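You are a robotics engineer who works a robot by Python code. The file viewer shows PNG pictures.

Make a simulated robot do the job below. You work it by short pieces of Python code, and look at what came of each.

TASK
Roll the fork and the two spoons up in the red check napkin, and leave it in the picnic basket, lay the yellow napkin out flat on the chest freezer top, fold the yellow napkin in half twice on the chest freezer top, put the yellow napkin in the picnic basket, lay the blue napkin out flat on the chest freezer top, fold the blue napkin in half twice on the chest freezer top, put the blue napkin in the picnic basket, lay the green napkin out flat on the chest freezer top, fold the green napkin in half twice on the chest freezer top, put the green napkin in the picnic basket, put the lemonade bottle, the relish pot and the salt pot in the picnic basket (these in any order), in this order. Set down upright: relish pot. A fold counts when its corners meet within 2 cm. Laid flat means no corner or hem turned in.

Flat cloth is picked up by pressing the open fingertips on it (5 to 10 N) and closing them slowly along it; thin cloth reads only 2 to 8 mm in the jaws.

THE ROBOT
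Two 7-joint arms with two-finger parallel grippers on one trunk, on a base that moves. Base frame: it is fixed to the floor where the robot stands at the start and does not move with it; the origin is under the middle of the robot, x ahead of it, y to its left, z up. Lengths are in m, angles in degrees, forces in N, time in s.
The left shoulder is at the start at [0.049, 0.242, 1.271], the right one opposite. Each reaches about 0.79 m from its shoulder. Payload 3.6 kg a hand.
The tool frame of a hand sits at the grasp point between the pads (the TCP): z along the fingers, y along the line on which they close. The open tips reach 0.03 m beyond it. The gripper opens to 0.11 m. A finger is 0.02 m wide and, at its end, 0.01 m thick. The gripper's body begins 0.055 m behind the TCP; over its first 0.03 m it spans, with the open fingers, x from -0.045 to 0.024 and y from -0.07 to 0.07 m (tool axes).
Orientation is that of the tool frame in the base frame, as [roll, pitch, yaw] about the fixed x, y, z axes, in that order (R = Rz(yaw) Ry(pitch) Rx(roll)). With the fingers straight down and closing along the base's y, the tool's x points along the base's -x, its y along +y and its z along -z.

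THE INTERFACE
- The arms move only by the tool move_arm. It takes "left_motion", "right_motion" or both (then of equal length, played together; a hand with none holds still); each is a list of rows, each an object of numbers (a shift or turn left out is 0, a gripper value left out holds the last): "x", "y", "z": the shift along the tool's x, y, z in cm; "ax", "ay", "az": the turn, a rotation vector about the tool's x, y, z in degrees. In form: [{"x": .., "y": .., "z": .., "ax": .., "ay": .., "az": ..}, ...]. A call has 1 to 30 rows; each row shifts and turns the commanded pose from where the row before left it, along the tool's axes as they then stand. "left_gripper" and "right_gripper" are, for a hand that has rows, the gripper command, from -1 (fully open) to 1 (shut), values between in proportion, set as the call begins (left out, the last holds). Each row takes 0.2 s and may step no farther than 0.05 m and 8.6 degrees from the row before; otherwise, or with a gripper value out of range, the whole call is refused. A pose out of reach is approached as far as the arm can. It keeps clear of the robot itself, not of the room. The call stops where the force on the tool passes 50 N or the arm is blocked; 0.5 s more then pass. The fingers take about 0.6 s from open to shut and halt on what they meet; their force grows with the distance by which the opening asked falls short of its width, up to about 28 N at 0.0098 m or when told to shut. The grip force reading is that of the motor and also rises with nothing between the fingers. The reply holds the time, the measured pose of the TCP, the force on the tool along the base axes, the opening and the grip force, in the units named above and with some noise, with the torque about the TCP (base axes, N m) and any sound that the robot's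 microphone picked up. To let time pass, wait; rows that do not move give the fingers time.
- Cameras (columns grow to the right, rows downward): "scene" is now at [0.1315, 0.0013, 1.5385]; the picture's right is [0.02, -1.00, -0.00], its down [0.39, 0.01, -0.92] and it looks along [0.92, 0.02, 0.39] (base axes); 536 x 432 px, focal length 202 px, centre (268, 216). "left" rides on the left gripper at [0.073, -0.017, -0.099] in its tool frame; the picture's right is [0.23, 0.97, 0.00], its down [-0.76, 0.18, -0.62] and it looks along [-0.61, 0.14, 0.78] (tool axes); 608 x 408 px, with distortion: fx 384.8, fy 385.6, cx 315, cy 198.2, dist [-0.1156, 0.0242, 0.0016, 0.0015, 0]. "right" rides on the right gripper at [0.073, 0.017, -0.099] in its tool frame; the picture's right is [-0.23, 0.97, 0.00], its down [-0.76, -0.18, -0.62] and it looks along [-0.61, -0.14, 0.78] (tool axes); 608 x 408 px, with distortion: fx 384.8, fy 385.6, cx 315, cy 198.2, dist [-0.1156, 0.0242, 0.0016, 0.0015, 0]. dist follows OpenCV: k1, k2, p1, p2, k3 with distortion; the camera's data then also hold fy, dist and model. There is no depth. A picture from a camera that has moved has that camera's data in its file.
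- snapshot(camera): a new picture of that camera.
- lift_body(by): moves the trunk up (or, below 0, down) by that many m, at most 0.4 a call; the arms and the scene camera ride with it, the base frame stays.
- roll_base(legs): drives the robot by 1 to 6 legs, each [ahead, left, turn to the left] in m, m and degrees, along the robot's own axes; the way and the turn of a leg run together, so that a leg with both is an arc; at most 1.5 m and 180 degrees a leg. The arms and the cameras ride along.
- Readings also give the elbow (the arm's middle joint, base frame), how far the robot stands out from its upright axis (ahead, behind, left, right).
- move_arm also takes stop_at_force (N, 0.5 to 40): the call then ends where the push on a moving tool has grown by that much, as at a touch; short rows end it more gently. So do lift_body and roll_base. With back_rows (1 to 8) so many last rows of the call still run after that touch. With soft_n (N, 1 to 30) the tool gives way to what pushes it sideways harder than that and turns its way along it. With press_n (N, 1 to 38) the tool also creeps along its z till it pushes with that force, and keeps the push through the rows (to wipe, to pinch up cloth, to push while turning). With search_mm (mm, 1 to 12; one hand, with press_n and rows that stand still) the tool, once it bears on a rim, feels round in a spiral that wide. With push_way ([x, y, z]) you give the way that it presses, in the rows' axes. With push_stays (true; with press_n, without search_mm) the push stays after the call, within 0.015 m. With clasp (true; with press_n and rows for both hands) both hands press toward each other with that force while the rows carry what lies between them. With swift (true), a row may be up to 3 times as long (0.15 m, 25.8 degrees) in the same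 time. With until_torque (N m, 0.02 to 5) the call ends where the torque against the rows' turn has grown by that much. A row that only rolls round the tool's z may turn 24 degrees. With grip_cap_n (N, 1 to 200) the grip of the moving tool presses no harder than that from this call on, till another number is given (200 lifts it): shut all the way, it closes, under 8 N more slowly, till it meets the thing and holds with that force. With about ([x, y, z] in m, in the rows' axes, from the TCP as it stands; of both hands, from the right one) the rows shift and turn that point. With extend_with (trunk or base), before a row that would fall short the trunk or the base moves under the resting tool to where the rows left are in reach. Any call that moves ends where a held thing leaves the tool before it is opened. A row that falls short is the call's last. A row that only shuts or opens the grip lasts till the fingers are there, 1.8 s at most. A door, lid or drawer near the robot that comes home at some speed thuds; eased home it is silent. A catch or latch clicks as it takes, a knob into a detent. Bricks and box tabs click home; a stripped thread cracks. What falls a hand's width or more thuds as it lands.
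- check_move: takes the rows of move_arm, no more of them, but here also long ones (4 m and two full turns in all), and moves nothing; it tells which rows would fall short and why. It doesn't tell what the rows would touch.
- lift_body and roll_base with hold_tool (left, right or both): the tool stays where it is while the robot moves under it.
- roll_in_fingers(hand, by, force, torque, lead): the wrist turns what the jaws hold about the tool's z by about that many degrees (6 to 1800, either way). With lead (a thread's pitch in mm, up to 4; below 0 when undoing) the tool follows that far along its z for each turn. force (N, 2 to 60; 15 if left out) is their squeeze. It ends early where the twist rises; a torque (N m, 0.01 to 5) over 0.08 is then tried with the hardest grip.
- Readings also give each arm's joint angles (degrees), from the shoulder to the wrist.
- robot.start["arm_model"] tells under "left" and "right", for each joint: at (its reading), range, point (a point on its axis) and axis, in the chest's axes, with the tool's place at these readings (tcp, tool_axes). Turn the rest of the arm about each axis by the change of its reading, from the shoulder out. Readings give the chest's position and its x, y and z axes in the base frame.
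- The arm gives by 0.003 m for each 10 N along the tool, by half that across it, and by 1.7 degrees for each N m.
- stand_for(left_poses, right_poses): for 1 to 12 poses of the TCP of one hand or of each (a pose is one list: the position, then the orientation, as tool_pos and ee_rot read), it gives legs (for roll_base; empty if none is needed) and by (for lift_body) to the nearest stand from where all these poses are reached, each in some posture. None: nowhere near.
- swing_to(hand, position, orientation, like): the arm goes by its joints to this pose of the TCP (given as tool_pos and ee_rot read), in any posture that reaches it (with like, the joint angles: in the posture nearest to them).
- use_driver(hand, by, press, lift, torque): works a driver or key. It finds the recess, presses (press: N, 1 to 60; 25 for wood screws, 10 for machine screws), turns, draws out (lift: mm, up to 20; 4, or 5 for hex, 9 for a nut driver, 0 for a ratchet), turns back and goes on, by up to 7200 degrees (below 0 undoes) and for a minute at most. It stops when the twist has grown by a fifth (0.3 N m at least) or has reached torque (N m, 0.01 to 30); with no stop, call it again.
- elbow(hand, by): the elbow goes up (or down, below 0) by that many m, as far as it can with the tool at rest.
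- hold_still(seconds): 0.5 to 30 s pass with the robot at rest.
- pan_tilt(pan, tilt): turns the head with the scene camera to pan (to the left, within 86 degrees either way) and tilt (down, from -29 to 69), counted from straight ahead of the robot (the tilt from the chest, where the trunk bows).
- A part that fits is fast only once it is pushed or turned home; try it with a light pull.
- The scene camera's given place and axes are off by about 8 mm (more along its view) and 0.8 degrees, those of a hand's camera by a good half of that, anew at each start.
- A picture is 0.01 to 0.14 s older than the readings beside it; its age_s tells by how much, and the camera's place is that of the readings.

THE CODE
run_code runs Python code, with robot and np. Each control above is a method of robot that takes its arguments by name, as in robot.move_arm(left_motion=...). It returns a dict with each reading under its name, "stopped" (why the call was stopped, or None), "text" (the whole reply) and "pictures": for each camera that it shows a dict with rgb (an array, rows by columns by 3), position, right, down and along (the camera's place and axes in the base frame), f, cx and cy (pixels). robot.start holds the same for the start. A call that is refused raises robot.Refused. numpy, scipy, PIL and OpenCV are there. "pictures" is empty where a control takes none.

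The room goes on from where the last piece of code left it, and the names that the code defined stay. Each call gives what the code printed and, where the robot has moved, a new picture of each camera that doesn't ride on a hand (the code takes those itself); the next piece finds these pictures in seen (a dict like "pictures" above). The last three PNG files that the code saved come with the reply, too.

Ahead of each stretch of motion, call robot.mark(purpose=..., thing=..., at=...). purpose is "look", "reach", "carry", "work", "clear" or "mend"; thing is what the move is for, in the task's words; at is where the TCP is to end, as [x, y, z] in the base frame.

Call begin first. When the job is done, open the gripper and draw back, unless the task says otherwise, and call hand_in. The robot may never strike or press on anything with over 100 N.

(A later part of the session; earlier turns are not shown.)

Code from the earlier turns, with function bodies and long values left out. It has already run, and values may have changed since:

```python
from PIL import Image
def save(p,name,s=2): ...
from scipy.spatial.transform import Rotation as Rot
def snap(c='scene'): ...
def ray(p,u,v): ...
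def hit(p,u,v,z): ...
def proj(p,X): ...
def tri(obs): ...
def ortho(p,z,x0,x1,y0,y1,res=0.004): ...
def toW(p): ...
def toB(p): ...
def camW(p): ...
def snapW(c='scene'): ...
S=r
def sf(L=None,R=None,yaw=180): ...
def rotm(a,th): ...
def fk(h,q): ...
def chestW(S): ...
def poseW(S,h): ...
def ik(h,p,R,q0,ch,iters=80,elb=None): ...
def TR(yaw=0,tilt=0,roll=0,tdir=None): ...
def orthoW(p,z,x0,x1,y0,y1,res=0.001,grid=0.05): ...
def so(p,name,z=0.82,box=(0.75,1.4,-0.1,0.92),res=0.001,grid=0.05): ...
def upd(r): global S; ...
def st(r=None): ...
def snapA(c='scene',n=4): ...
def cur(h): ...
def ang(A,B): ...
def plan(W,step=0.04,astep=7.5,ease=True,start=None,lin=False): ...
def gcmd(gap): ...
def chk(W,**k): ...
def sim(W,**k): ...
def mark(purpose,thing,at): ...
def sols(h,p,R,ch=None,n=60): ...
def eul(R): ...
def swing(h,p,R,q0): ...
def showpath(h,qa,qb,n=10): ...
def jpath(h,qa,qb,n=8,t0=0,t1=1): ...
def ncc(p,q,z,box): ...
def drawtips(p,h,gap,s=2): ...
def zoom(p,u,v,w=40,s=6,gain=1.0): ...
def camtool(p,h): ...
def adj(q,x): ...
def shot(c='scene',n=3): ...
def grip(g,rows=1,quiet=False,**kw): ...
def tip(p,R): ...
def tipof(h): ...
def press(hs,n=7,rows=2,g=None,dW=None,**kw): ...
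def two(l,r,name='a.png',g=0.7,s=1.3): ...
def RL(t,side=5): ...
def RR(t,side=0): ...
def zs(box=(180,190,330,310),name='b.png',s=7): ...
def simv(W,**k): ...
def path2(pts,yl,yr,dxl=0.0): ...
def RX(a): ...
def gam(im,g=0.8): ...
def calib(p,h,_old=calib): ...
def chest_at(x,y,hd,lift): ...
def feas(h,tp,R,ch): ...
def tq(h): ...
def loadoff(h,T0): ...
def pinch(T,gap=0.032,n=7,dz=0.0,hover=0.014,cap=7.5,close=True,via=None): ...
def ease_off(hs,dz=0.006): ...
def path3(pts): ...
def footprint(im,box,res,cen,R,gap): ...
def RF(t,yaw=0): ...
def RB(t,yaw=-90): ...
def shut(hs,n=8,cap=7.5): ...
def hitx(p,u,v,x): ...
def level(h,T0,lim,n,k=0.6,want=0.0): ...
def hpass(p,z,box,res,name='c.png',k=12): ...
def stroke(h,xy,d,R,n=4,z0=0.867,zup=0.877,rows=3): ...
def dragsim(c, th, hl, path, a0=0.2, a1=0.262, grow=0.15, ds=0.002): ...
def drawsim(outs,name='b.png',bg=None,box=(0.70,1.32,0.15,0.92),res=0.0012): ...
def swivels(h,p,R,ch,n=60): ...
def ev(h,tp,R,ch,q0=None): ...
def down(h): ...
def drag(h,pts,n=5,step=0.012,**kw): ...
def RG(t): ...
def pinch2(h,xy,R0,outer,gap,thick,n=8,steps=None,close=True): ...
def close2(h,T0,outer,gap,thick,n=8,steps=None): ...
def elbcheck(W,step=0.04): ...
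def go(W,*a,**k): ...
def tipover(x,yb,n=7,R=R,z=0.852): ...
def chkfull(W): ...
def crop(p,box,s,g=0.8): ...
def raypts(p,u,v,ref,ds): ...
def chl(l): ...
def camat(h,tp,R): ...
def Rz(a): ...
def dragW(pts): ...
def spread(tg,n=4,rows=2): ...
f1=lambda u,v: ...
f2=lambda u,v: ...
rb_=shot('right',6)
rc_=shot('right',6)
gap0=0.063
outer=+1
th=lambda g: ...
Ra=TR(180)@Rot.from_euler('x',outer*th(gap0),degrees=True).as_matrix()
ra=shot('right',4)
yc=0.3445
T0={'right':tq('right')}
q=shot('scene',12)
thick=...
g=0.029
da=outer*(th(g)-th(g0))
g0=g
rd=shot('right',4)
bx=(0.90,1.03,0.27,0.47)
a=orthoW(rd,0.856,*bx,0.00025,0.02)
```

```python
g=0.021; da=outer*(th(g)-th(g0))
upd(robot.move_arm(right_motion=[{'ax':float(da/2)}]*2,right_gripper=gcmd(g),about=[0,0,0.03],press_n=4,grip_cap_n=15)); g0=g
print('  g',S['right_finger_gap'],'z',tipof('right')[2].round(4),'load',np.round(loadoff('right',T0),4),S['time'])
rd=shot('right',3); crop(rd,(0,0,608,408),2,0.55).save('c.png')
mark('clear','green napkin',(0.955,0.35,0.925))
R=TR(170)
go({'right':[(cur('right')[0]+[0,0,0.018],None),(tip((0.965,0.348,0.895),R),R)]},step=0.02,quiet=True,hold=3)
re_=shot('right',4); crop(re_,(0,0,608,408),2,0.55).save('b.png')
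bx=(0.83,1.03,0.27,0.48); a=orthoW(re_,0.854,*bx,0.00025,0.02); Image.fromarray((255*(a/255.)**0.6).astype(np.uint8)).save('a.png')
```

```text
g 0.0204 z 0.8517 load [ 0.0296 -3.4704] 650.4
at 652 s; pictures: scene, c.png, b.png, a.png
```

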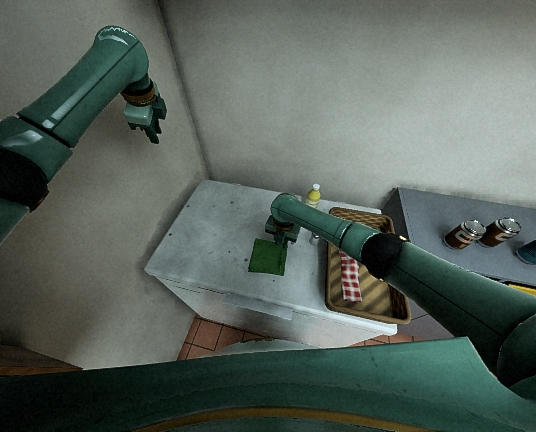

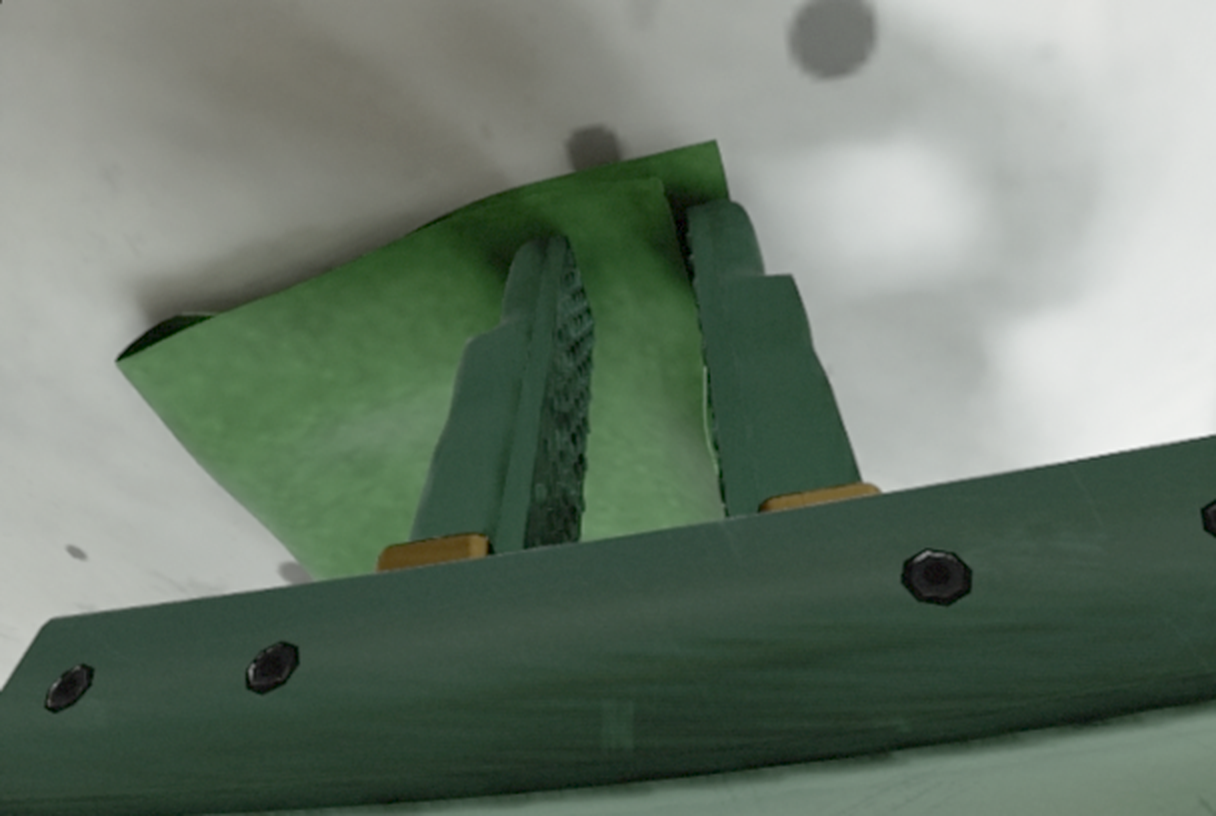

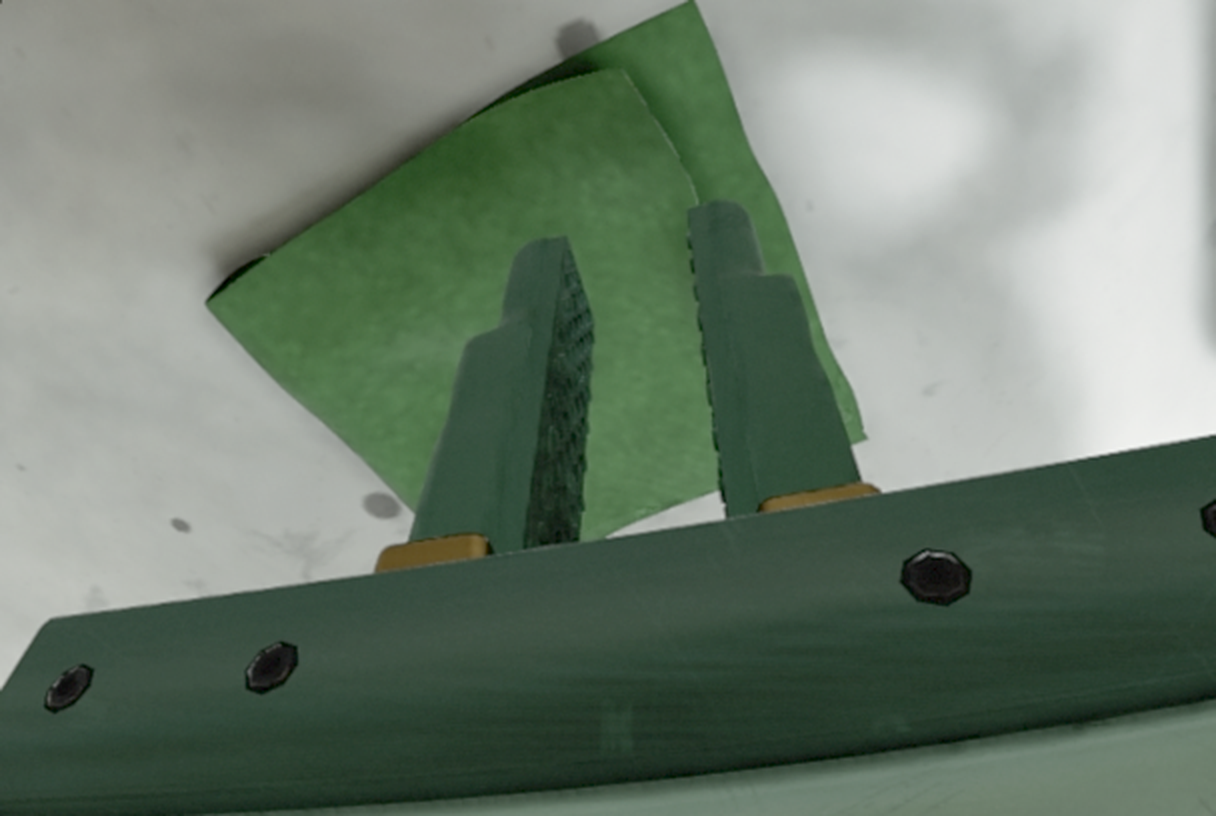

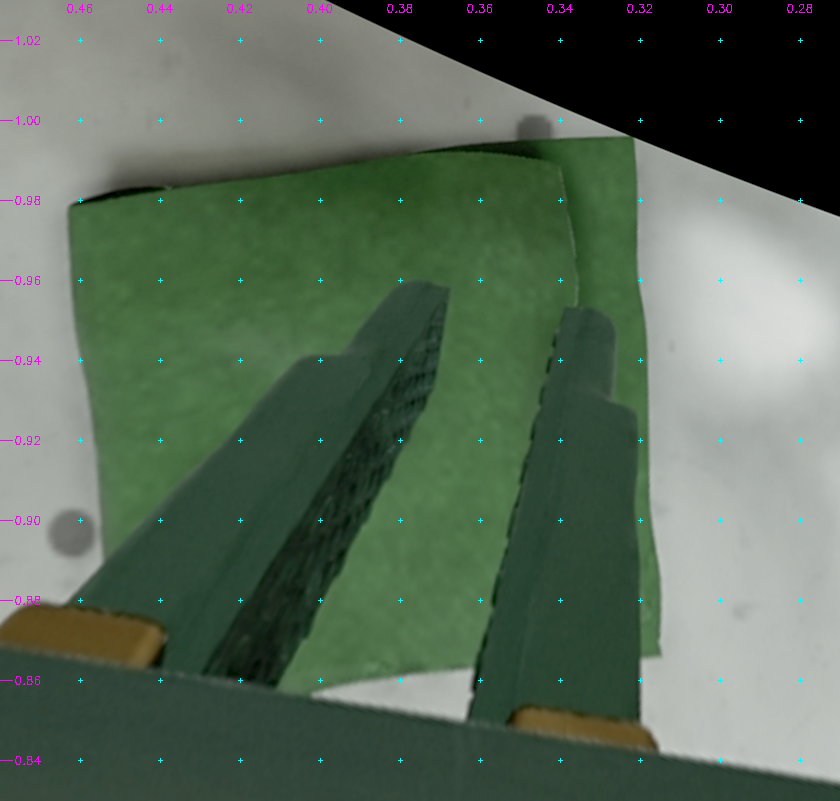

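```python
mark('mend','green napkin',(0.976,0.349,0.883))
thick=0.0020; gap0=0.046; yc=0.3255+gap0/2
Ra=TR(180)@Rot.from_euler('x',outer*th(gap0),degrees=True).as_matrix()
go({'right':[(tip((0.975,yc,0.872),Ra),Ra),(tip((0.976,yc,0.8545),Ra),Ra)]},grip={'right':gap0},step=0.014,quiet=True,hold=2)
T0={'right':tq('right')}
press(['right'],5,rows=3); g0=gap0
for g in (0.034,0.022):
    da=outer*(th(g)-th(g0))
    upd(robot.move_arm(right_motion=[{'ax':float(da/2)}]*2,right_gripper=gcmd(g),about=[0,0,0.03],press_n=5,grip_cap_n=15))
    print('  g',S['right_finger_gap'],'z',tipof('right')[2].round(4),'load',np.round(loadoff('right',T0),4),S['time']); g0=g
rd=shot('right',3); crop(rd,(0,0,608,408),2,0.55).save('c.png')
mark('clear','green napkin',(0.955,0.355,0.925))
R=TR(165)
go({'right':[(cur('right')[0]+[0,0,0.018],None),(tip((0.966,0.345,0.895),R),R)]},step=0.02,quiet=True,hold=3)
re_=shot('right',4); crop(re_,(0,0,608,408),2,0.55).save('b.png')
bx=(0.83,1.03,0.27,0.48); a=orthoW(re_,0.854,*bx,0.00025,0.02); Image.fromarray((255*(a/255.)**0.6).astype(np.uint8)).save('a.png')
```

```text
press [('right', array([0.9758, 0.3484, 0.8513]), array([ 0.4, -0.3,  3.6]), 0.0464, 0.4)] None 654.3
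  g 0.0336 z 0.8512 load [ 0.0172 -3.4214] 655.1
  g 0.0212 z 0.8512 load [ 0.0195 -7.1999] 655.9
at 658 s; pictures: scene, c.png, b.png, a.png
```

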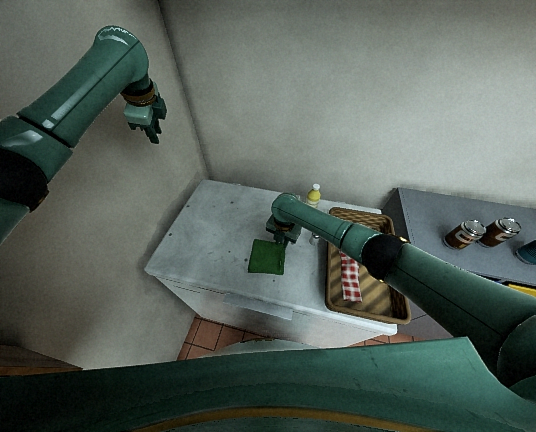

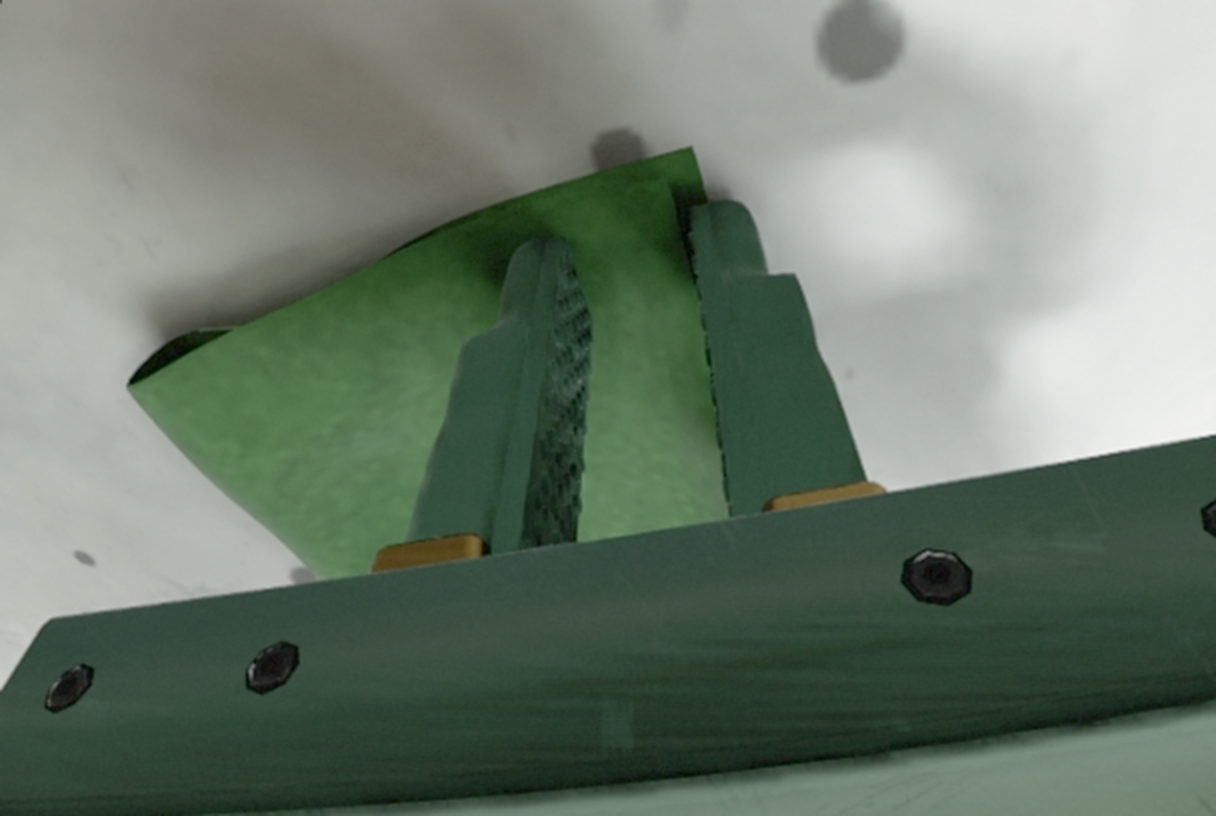

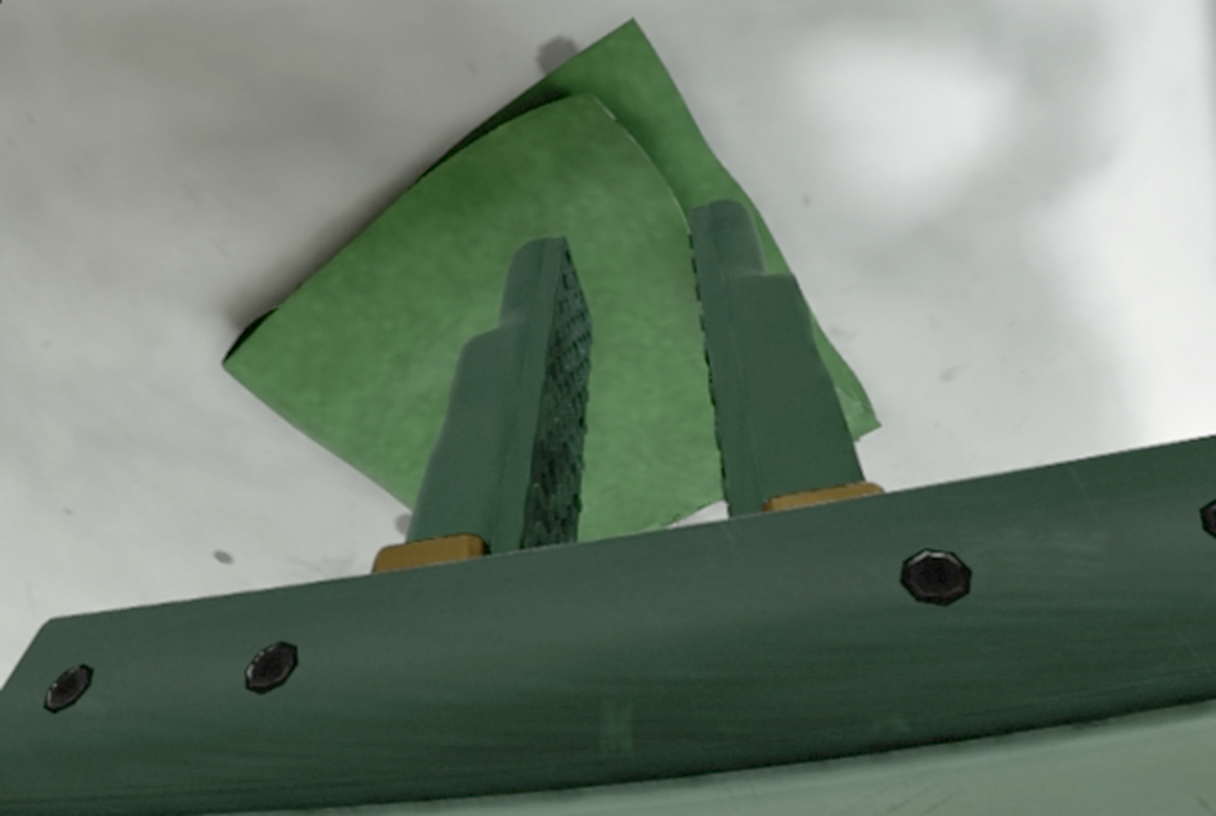

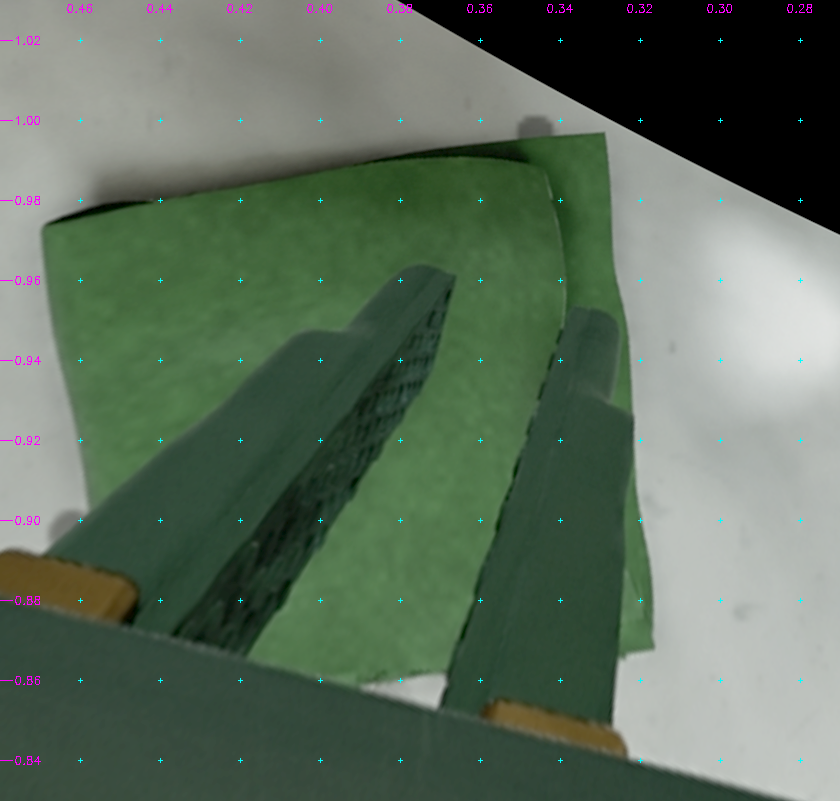

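```python
mark('reach','green napkin',(0.915,0.372,0.885))
R=TR(97)
go({'right':[(tip((0.925,0.358,0.895),R),R)]},grip={'right':0.0},step=0.02,quiet=True,hold=1,grip_cap_n=25); st()
rf=shot('right',6); crop(rf,(0,0,608,408),2,0.55).save('b.png')
bx=(0.83,1.03,0.28,0.48); a=orthoW(rf,0.854,*bx,0.00025,0.02); Image.fromarray((255*(a/255.)**0.6).astype(np.uint8)).save('a.png')
crop(rf,(380,0,500,80),9,0.55).save('c.png')
```

```text
t 660.0 stopped None | base [0.4864 0.2987] 17.6 chest [0.4884 0.299  1.4198] pitch 1.1 out [0.67, 0.32, 0.41, 0.34]
  left [1.0121 0.7351 1.279 ] z [ 0.25  0.29 -0.92] y [0.92 0.21 0.31] F [ 0.4 -0.1 -0.4] gap 0.0239 g 0.0 elb [0.69 0.71 1.38] q [  80   22  -57   59   86 -120  -26]
  right [0.9245 0.3579 0.9245] z [-0.  0. -1.] y [-0.99 -0.12 -0.  ] F [-0.1  0.3 -0.4] gap 0.0 g 19.2 elb [0.77 0.12 1.18] q [ 38   8 -57  64  64 -98  -5]
at 660 s; pictures: scene, b.png, a.png, c.png
```

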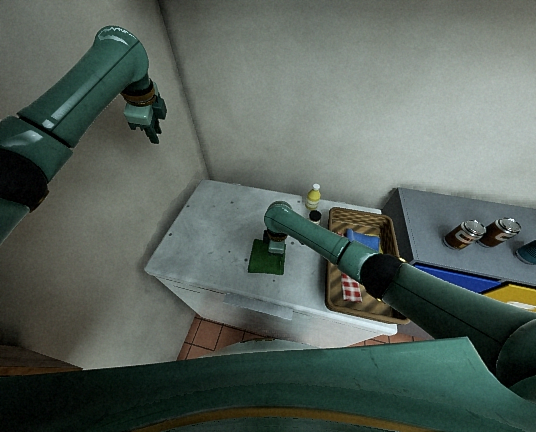

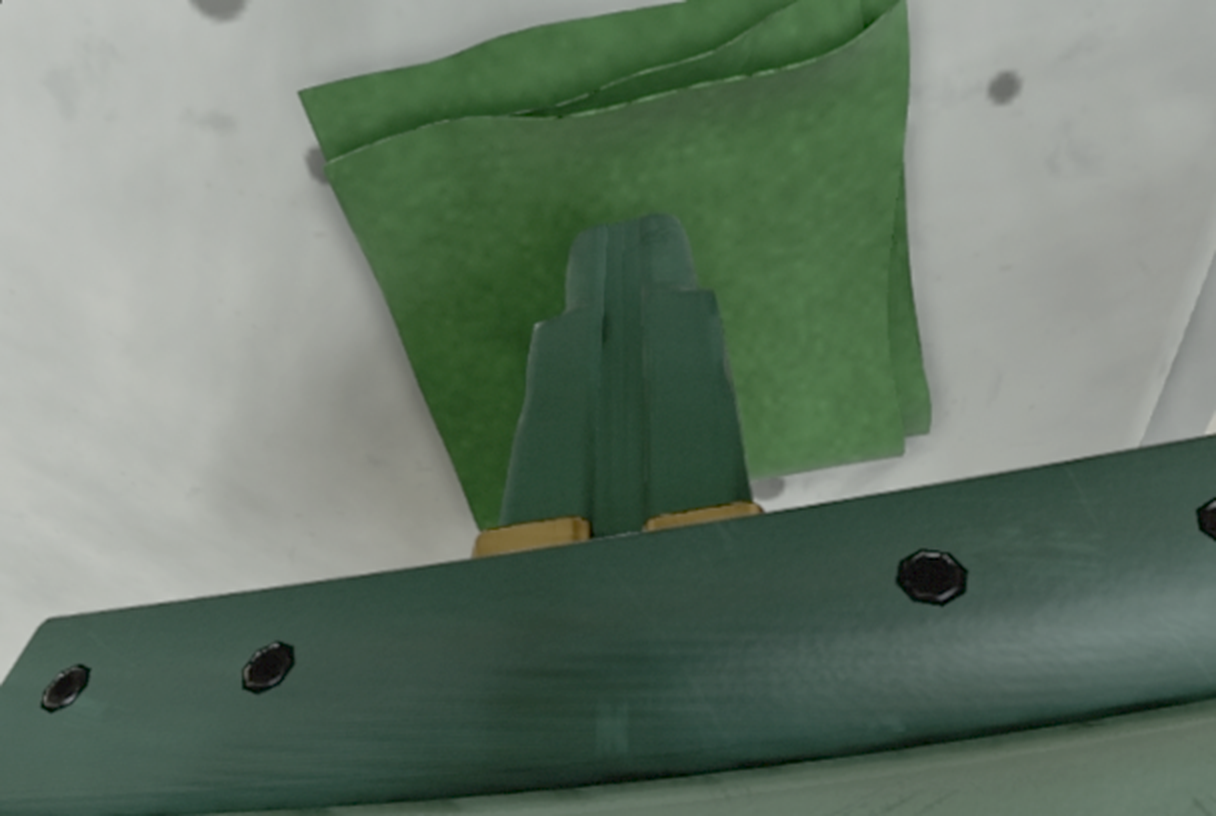

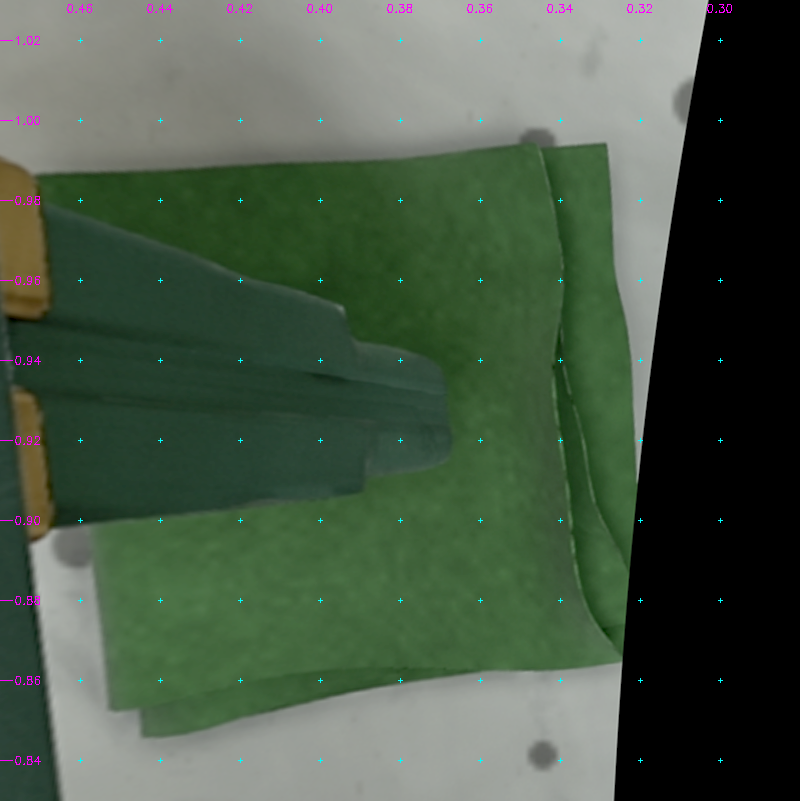

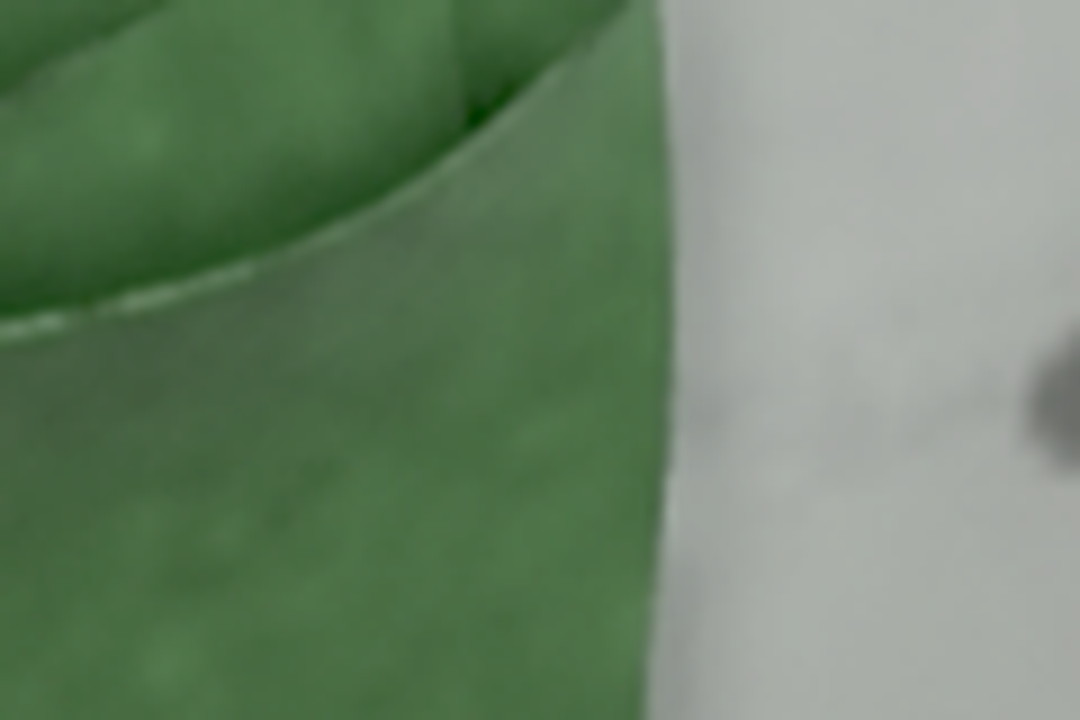

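```python
R=TR(97)
go({'right':[(tip((0.916,0.375,0.872),R),R),(tip((0.914,0.377,0.8555),R),R)]},step=0.016,quiet=True,hold=1)
press(['right'],5,rows=4)
if toW(S['right_contact_force'])[2]<3: press(['right'],5,rows=2)
mark('work','green napkin',(0.788,0.240,0.882))
drag('right',[(0.7885,0.240,0,TR(91))],n=5,step=0.0125)
r=shot('right',3); crop(r,(0,0,608,408),2,0.55).save('b.png')
q=shot('scene',8); Image.fromarray((255*(orthoW(q,0.853,0.68,0.94,0.12,0.38,0.0004,0.02)/255.)**0.7).astype(np.uint8)).save('a.png')
bx=(0.70,0.90,0.16,0.36); a=orthoW(r,0.852,*bx,0.00025,0.02); Image.fromarray((255*(a/255.)**0.6).astype(np.uint8)).save('c.png'); st()
```

```text
press [('right', array([0.9142, 0.3771, 0.8507]), array([-0.2, -0.6,  5.5]), 0.0, 18.1)] None 662.2
drag [0.7893 0.2406 0.8511] [0.5 1.5 5.2] None elb [ 0.694 -0.024  1.145] 665.8
t 665.8 stopped None | base [0.4864 0.2987] 17.6 chest [0.4881 0.2989 1.4197] pitch 1.1 out [0.67, 0.32, 0.41, 0.44]
  left [1.0117 0.7351 1.2792] z [ 0.25  0.29 -0.92] y [0.92 0.21 0.31] F [ 0.4  0.2 -0.4] gap 0.0239 g 0.0 elb [0.69 0.71 1.38] q [  80   22  -57   59   86 -120  -26]
  right [0.7892 0.2406 0.8811] z [ 0.01  0.   -1.  ] y [-1.   -0.01 -0.01] F [0.5 1.5 5.2] gap 0.0 g 18.9 elb [ 0.69 -0.02  1.15] q [ 14  29 -59  98  55 -96  11]
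at 666 s; pictures: scene, b.png, a.png, c.png
```

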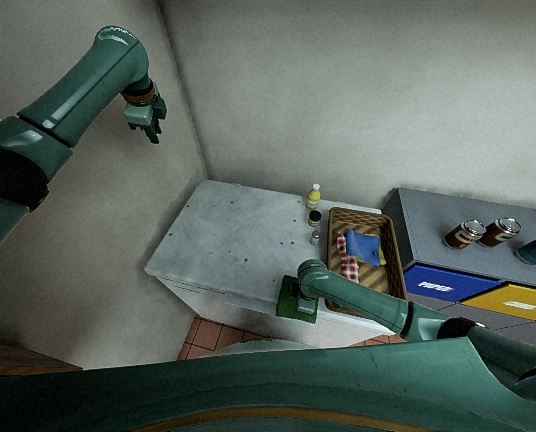

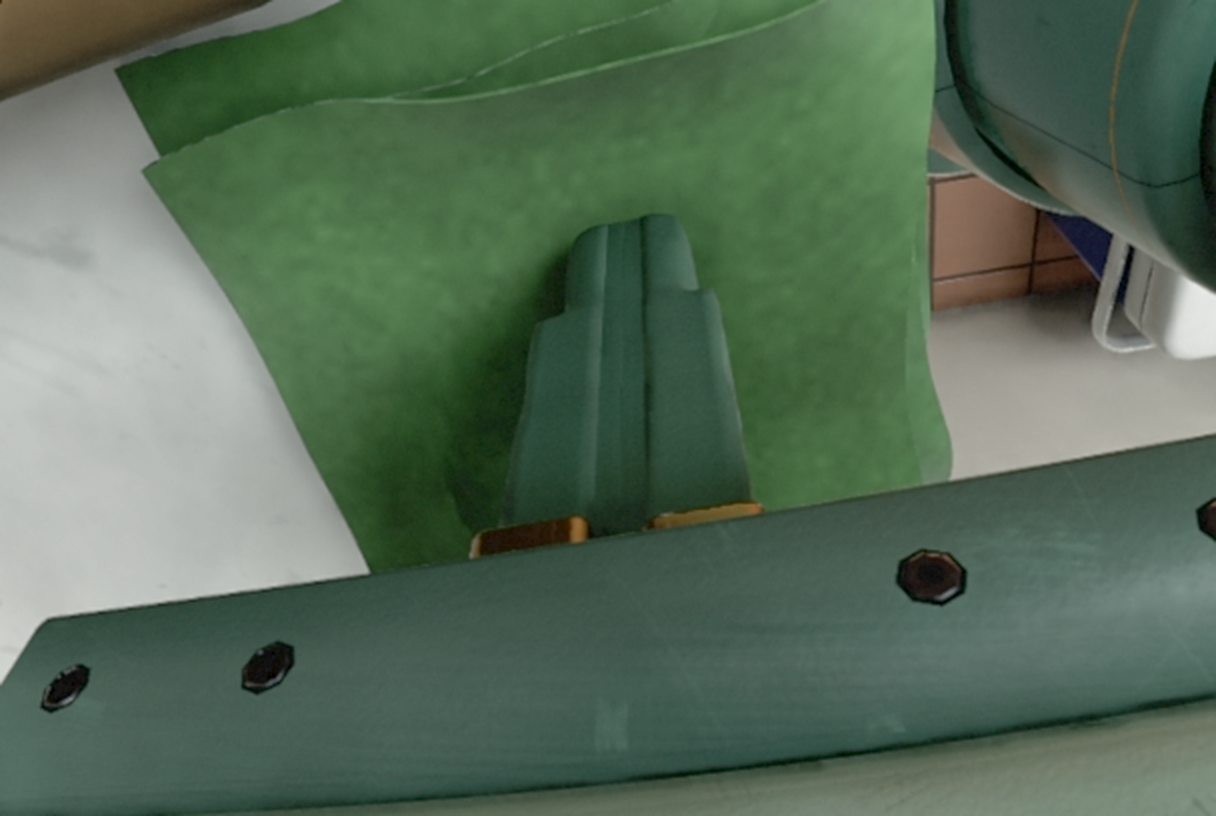

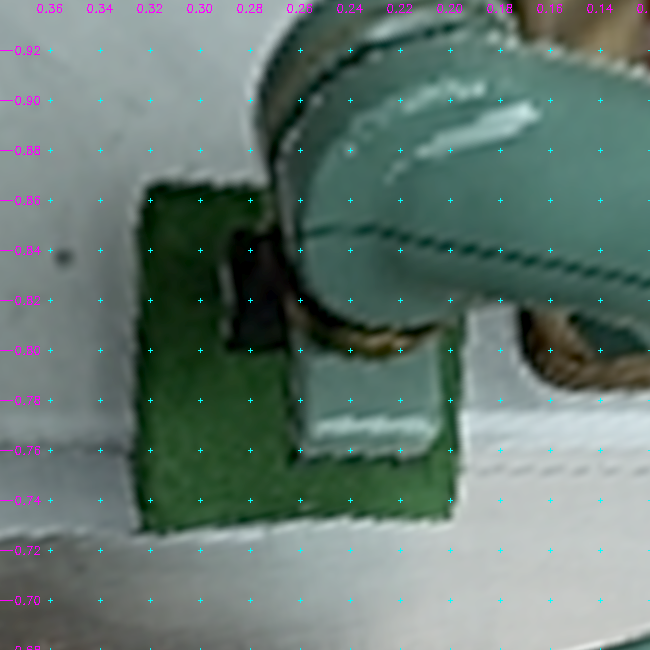

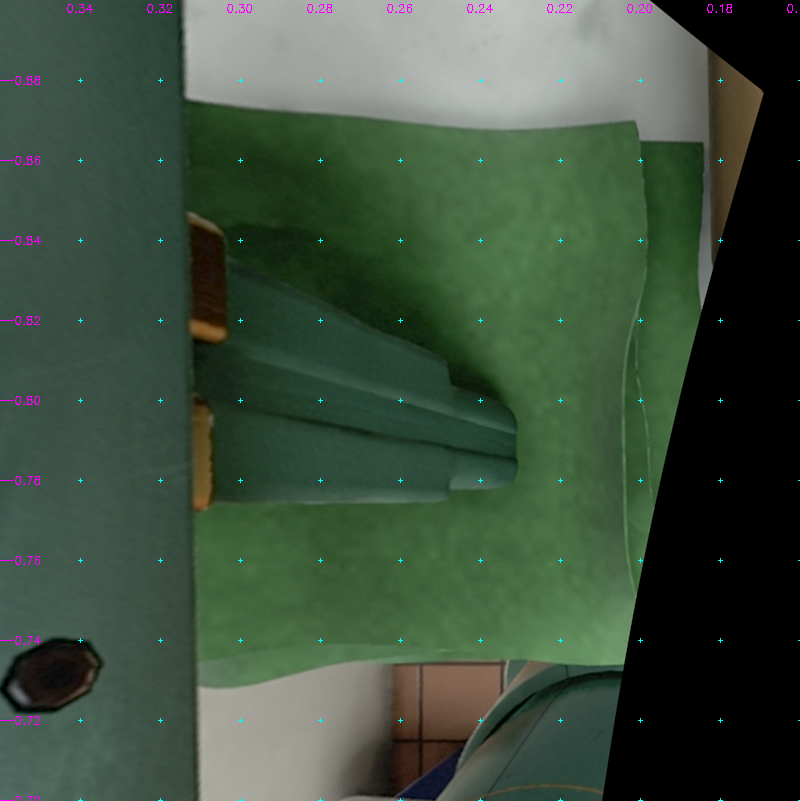

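```python
yg=0.244
mark('reach','green napkin',tip((0.769,yg,0.854),RR(52)))
Wa={'right':[(cur('right')[0]+[0,0,0.012],None),(tip((0.780,0.242,0.885),RR(10)),RR(10))]}
W={'right':[(tip((0.757,yg,0.890),RR(28)),RR(28)),(tip((0.747,yg,0.875),RR(39)),RR(39)),(tip((0.752,yg,0.857),RR(47)),RR(47))]}
Wall={'right':Wa['right']+W['right']+[(tip((0.769,yg,0.854),RR(52)),RR(52))]}
t=chkfull(Wall); print(t); simv(Wall)
if 'every row' in t:
    go(Wa,step=0.02,quiet=True)
    go(W,grip={'right':0.072},step=0.02,quiet=True,hold=1)
    st(); print(tipof('right'))
    r=shot('right',2); crop(r,(0,0,608,408),2,0.6).save('b.png')
```

```text
every row is in reach
right err 0.0001 q [  3.  23. -80.  91. -16. -98.  51.] elb [ 0.62 -0.01  1.12] maxY -0.012 minZ 1.121 margin j4 32
t 668.8 stopped None | base [0.4864 0.2987] 17.6 chest [0.4884 0.2986 1.4199] pitch 1.1 out [0.67, 0.32, 0.41, 0.41]
  left [1.0121 0.7348 1.2792] z [ 0.25  0.29 -0.92] y [0.92 0.21 0.31] F [ 0.1  0.3 -0.4] gap 0.0239 g 0.1 elb [0.69 0.71 1.38] q [  80   22  -57   59   86 -120  -26]
  right [0.7303 0.2446 0.8765] z [ 0.73  0.   -0.68] y [-0.68  0.   -0.73] F [ 0.1  1.1 -0.1] gap 0.0722 g 0.0 elb [ 0.61 -0.02  1.12] q [  1  24 -79  95 -13 -98  48]
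[0.7523 0.2447 0.8562]
at 669 s; pictures: scene, b.png
```

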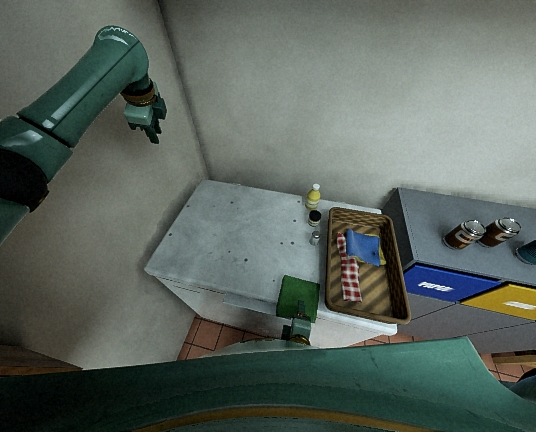

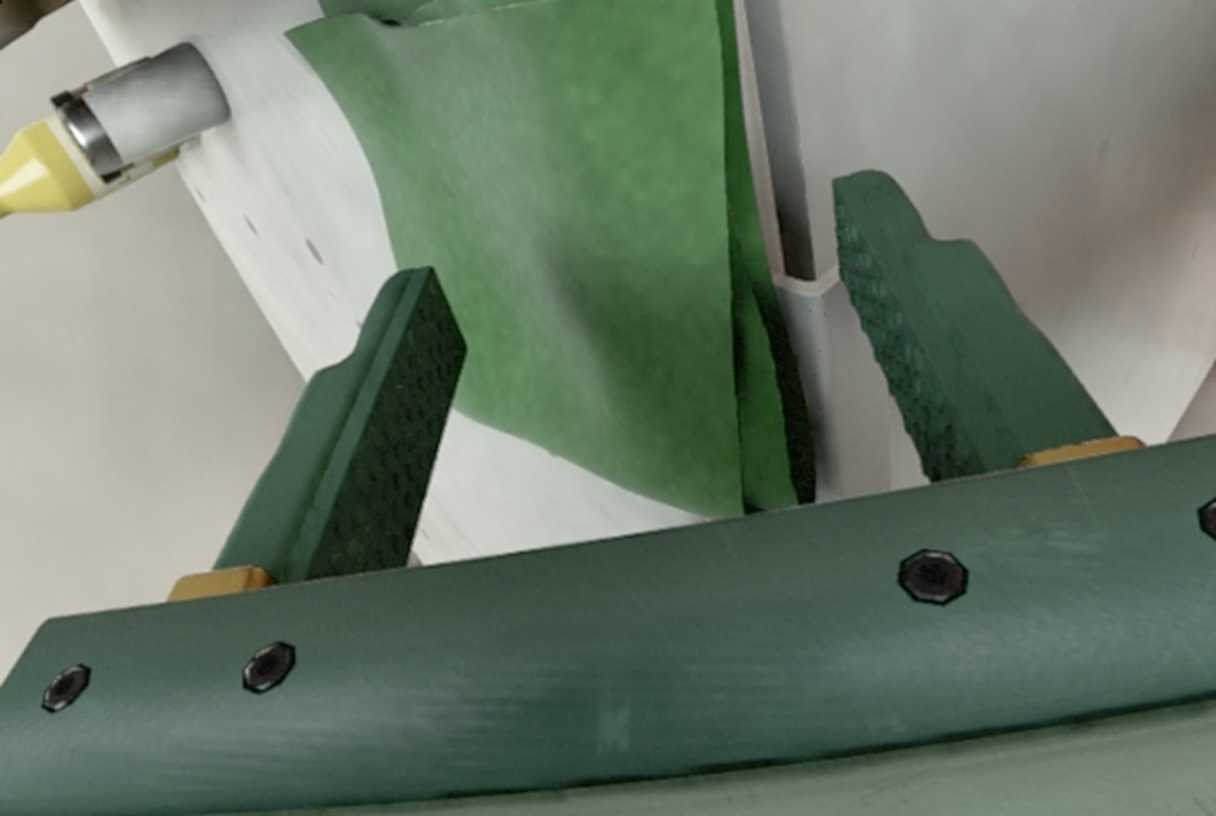

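```python
for uv in [(745,150),(765,230),(780,290)]: print('hem',hitx(r,uv[0]/2,uv[1]/2,0.739))
yg=0.2435; R=RR(52)
go({'right':[(tip((0.760,yg,0.8535),RR(50.5)),RR(50.5)),(tip((0.769,yg,0.853),R),R)]},step=0.012,quiet=True,stop_at_force=5)
print(S['stopped'],tipof('right'),toW(S['right_contact_force']).round(1))
if not S['stopped']:
    grip({'right':0.0},rows=2,grip_cap_n=15)
r=shot('right',2); crop(r,(0,0,608,408),2,0.6).save('b.png')
q=zs((260,255,350,335),'a.png',9)
```

```text
hem [0.739  0.2295 0.8357]
hem [0.739  0.2466 0.8337]
hem [0.739  0.2612 0.8319]
None [0.768  0.2434 0.8532] [-0.2  1.2  0.3]
t 673.5 stopped None | base [0.4864 0.2987] 17.6 chest [0.4882 0.2987 1.4199] pitch 1.1 out [0.67, 0.32, 0.41, 0.4]
  left [1.0118 0.735  1.2791] z [ 0.25  0.29 -0.92] y [0.92 0.21 0.31] F [ 0.3  0.3 -0.1] gap 0.0239 g 0.0 elb [0.69 0.71 1.38] q [  80   22  -57   59   86 -120  -26]
  right [0.7453 0.2442 0.8738] z [ 0.79 -0.   -0.61] y [-0.61 -0.   -0.79] F [0.6 0.8 6.7] gap 0.0036 g 16.3 elb [ 0.62 -0.01  1.12] q [  3  23 -81  91 -16 -99  51]
at 673 s; pictures: scene, b.png, a.png
```

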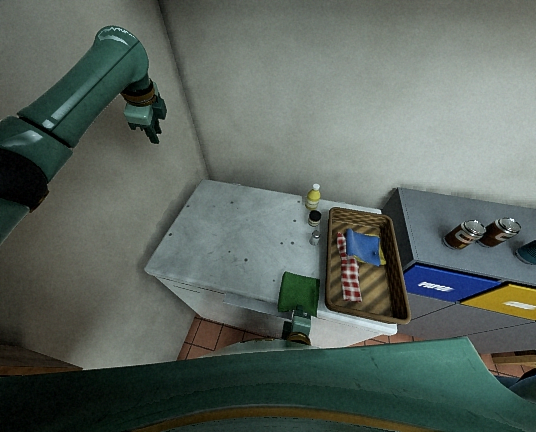

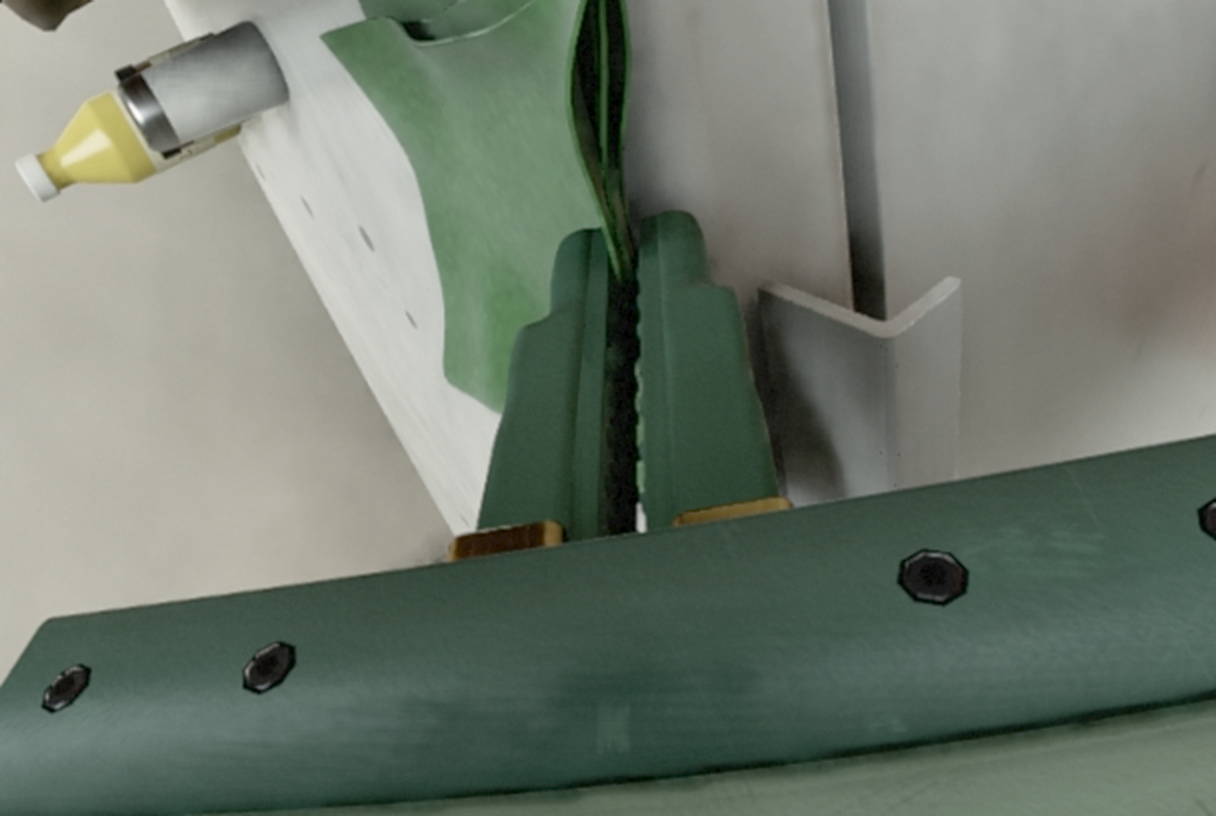

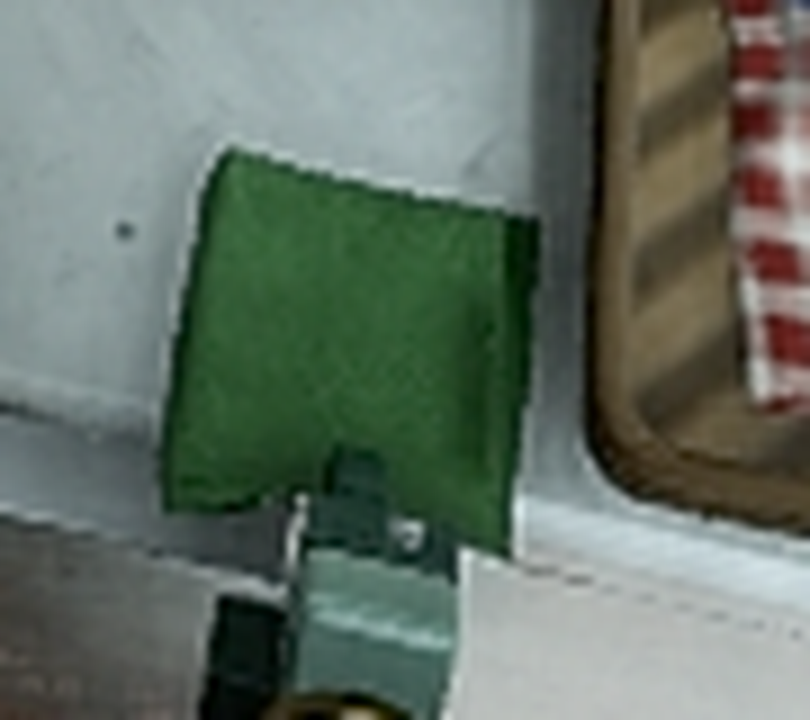

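```python
r=shot('right',14); crop(r,(270,0,350,170),7,0.45).save('a.png'); crop(r,(290,90,335,160),14,0.4).save('b.png')
C=tipof('right'); R=cur('right')[1]
for d in (0,0.005,0.01,0.015,0.02): print(d,proj(r,C-R[:,2]*d+R[:,0]*0.01).round(1))
q=shot('scene',10); Image.fromarray((255*(orthoW(q,0.853,0.68,0.94,0.12,0.38,0.0004,0.02)/255.)**0.7).astype(np.uint8)).save('c.png')
```

```text
0 [[310.3 107.9]]
0.005 [[310.2 114.2]]
0.01 [[310.1 120.9]]
0.015 [[310. 128.]]
0.02 [[310.  135.6]]
at 673 s; pictures: a.png, b.png, c.png
```

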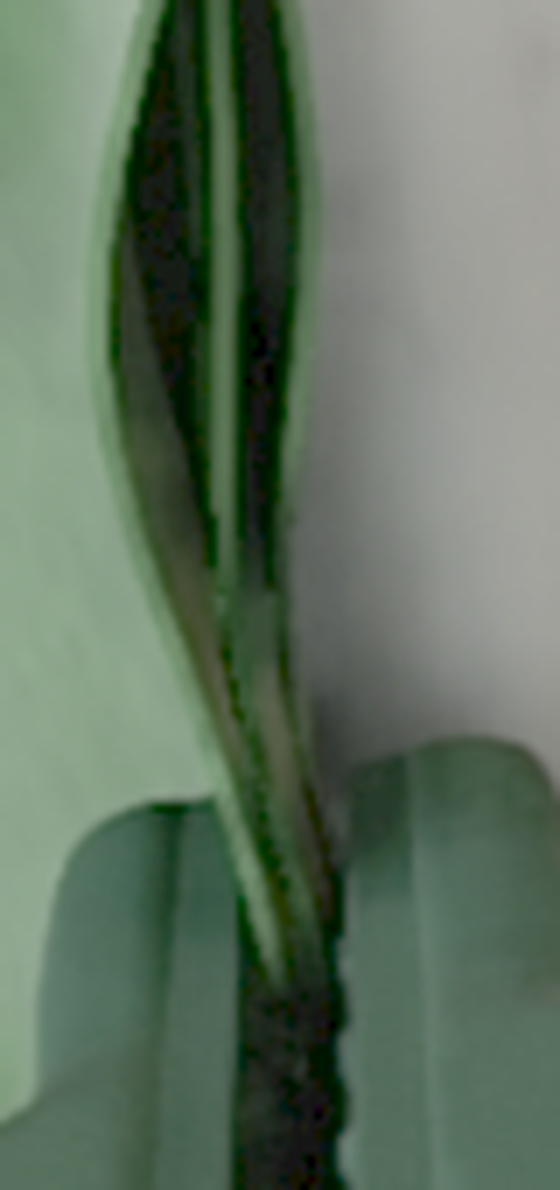

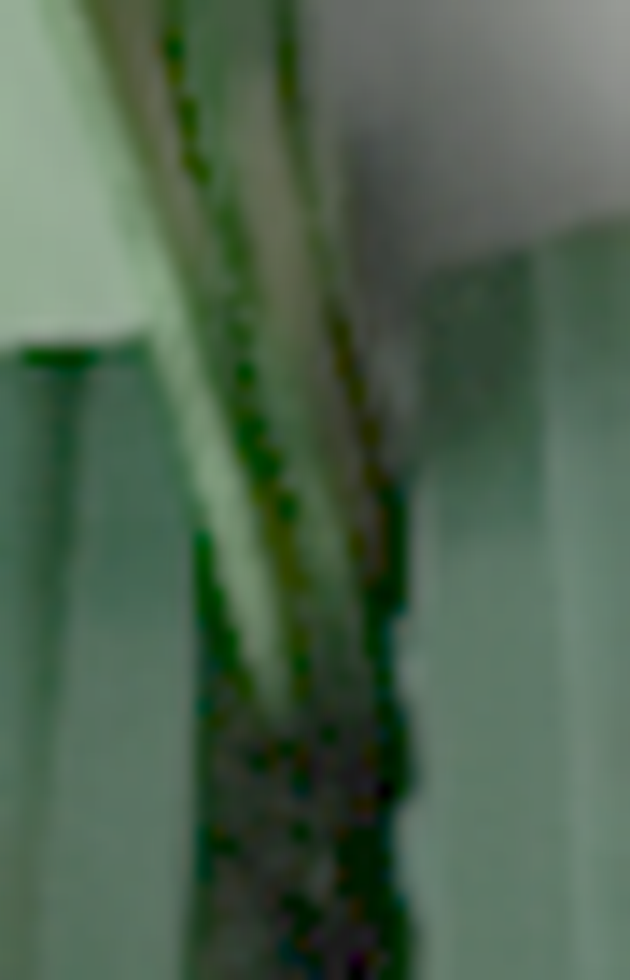

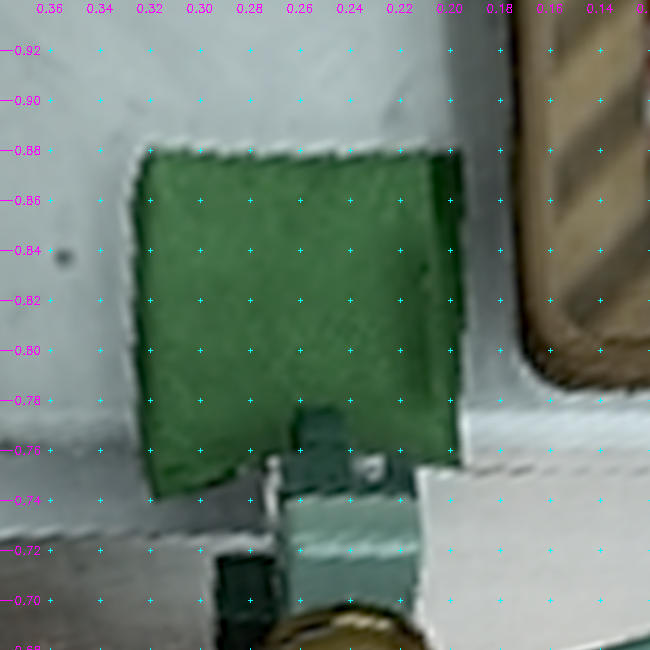

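```python
mark('carry','green napkin',tip((1.04,0.035,0.90),RR(42)))
pts=[((0.767,0.249,0.865),52),((0.775,0.264,0.897),51)]
go({'right':[(tip(p,RR(t)),RR(t)) for p,t in pts]},grip={'right':0.0},step=0.014,quiet=True,grip_cap_n=25); st()
r=shot('right',4); crop(r,(150,0,500,260),3,0.55).save('b.png')
q=zs((260,245,350,325),'a.png',9)
```

```text
t 675.0 stopped None | base [0.4864 0.2987] 17.6 chest [0.4884 0.2987 1.4198] pitch 1.1 out [0.67, 0.32, 0.41, 0.4]
  left [1.012  0.735  1.2791] z [ 0.25  0.29 -0.92] y [0.92 0.21 0.31] F [ 0.3  0.3 -0.2] gap 0.0239 g 0.1 elb [0.69 0.71 1.38] q [  80   22  -57   59   86 -120  -26]
  right [0.7514 0.2632 0.9142] z [ 0.77  0.   -0.64] y [-0.64 -0.   -0.77] F [-0.2  1.1  0.2] gap 0.0032 g 28.6 elb [ 0.62 -0.01  1.12] q [   2   23  -77  100  -12 -104   44]
at 675 s; pictures: scene, b.png, a.png
```

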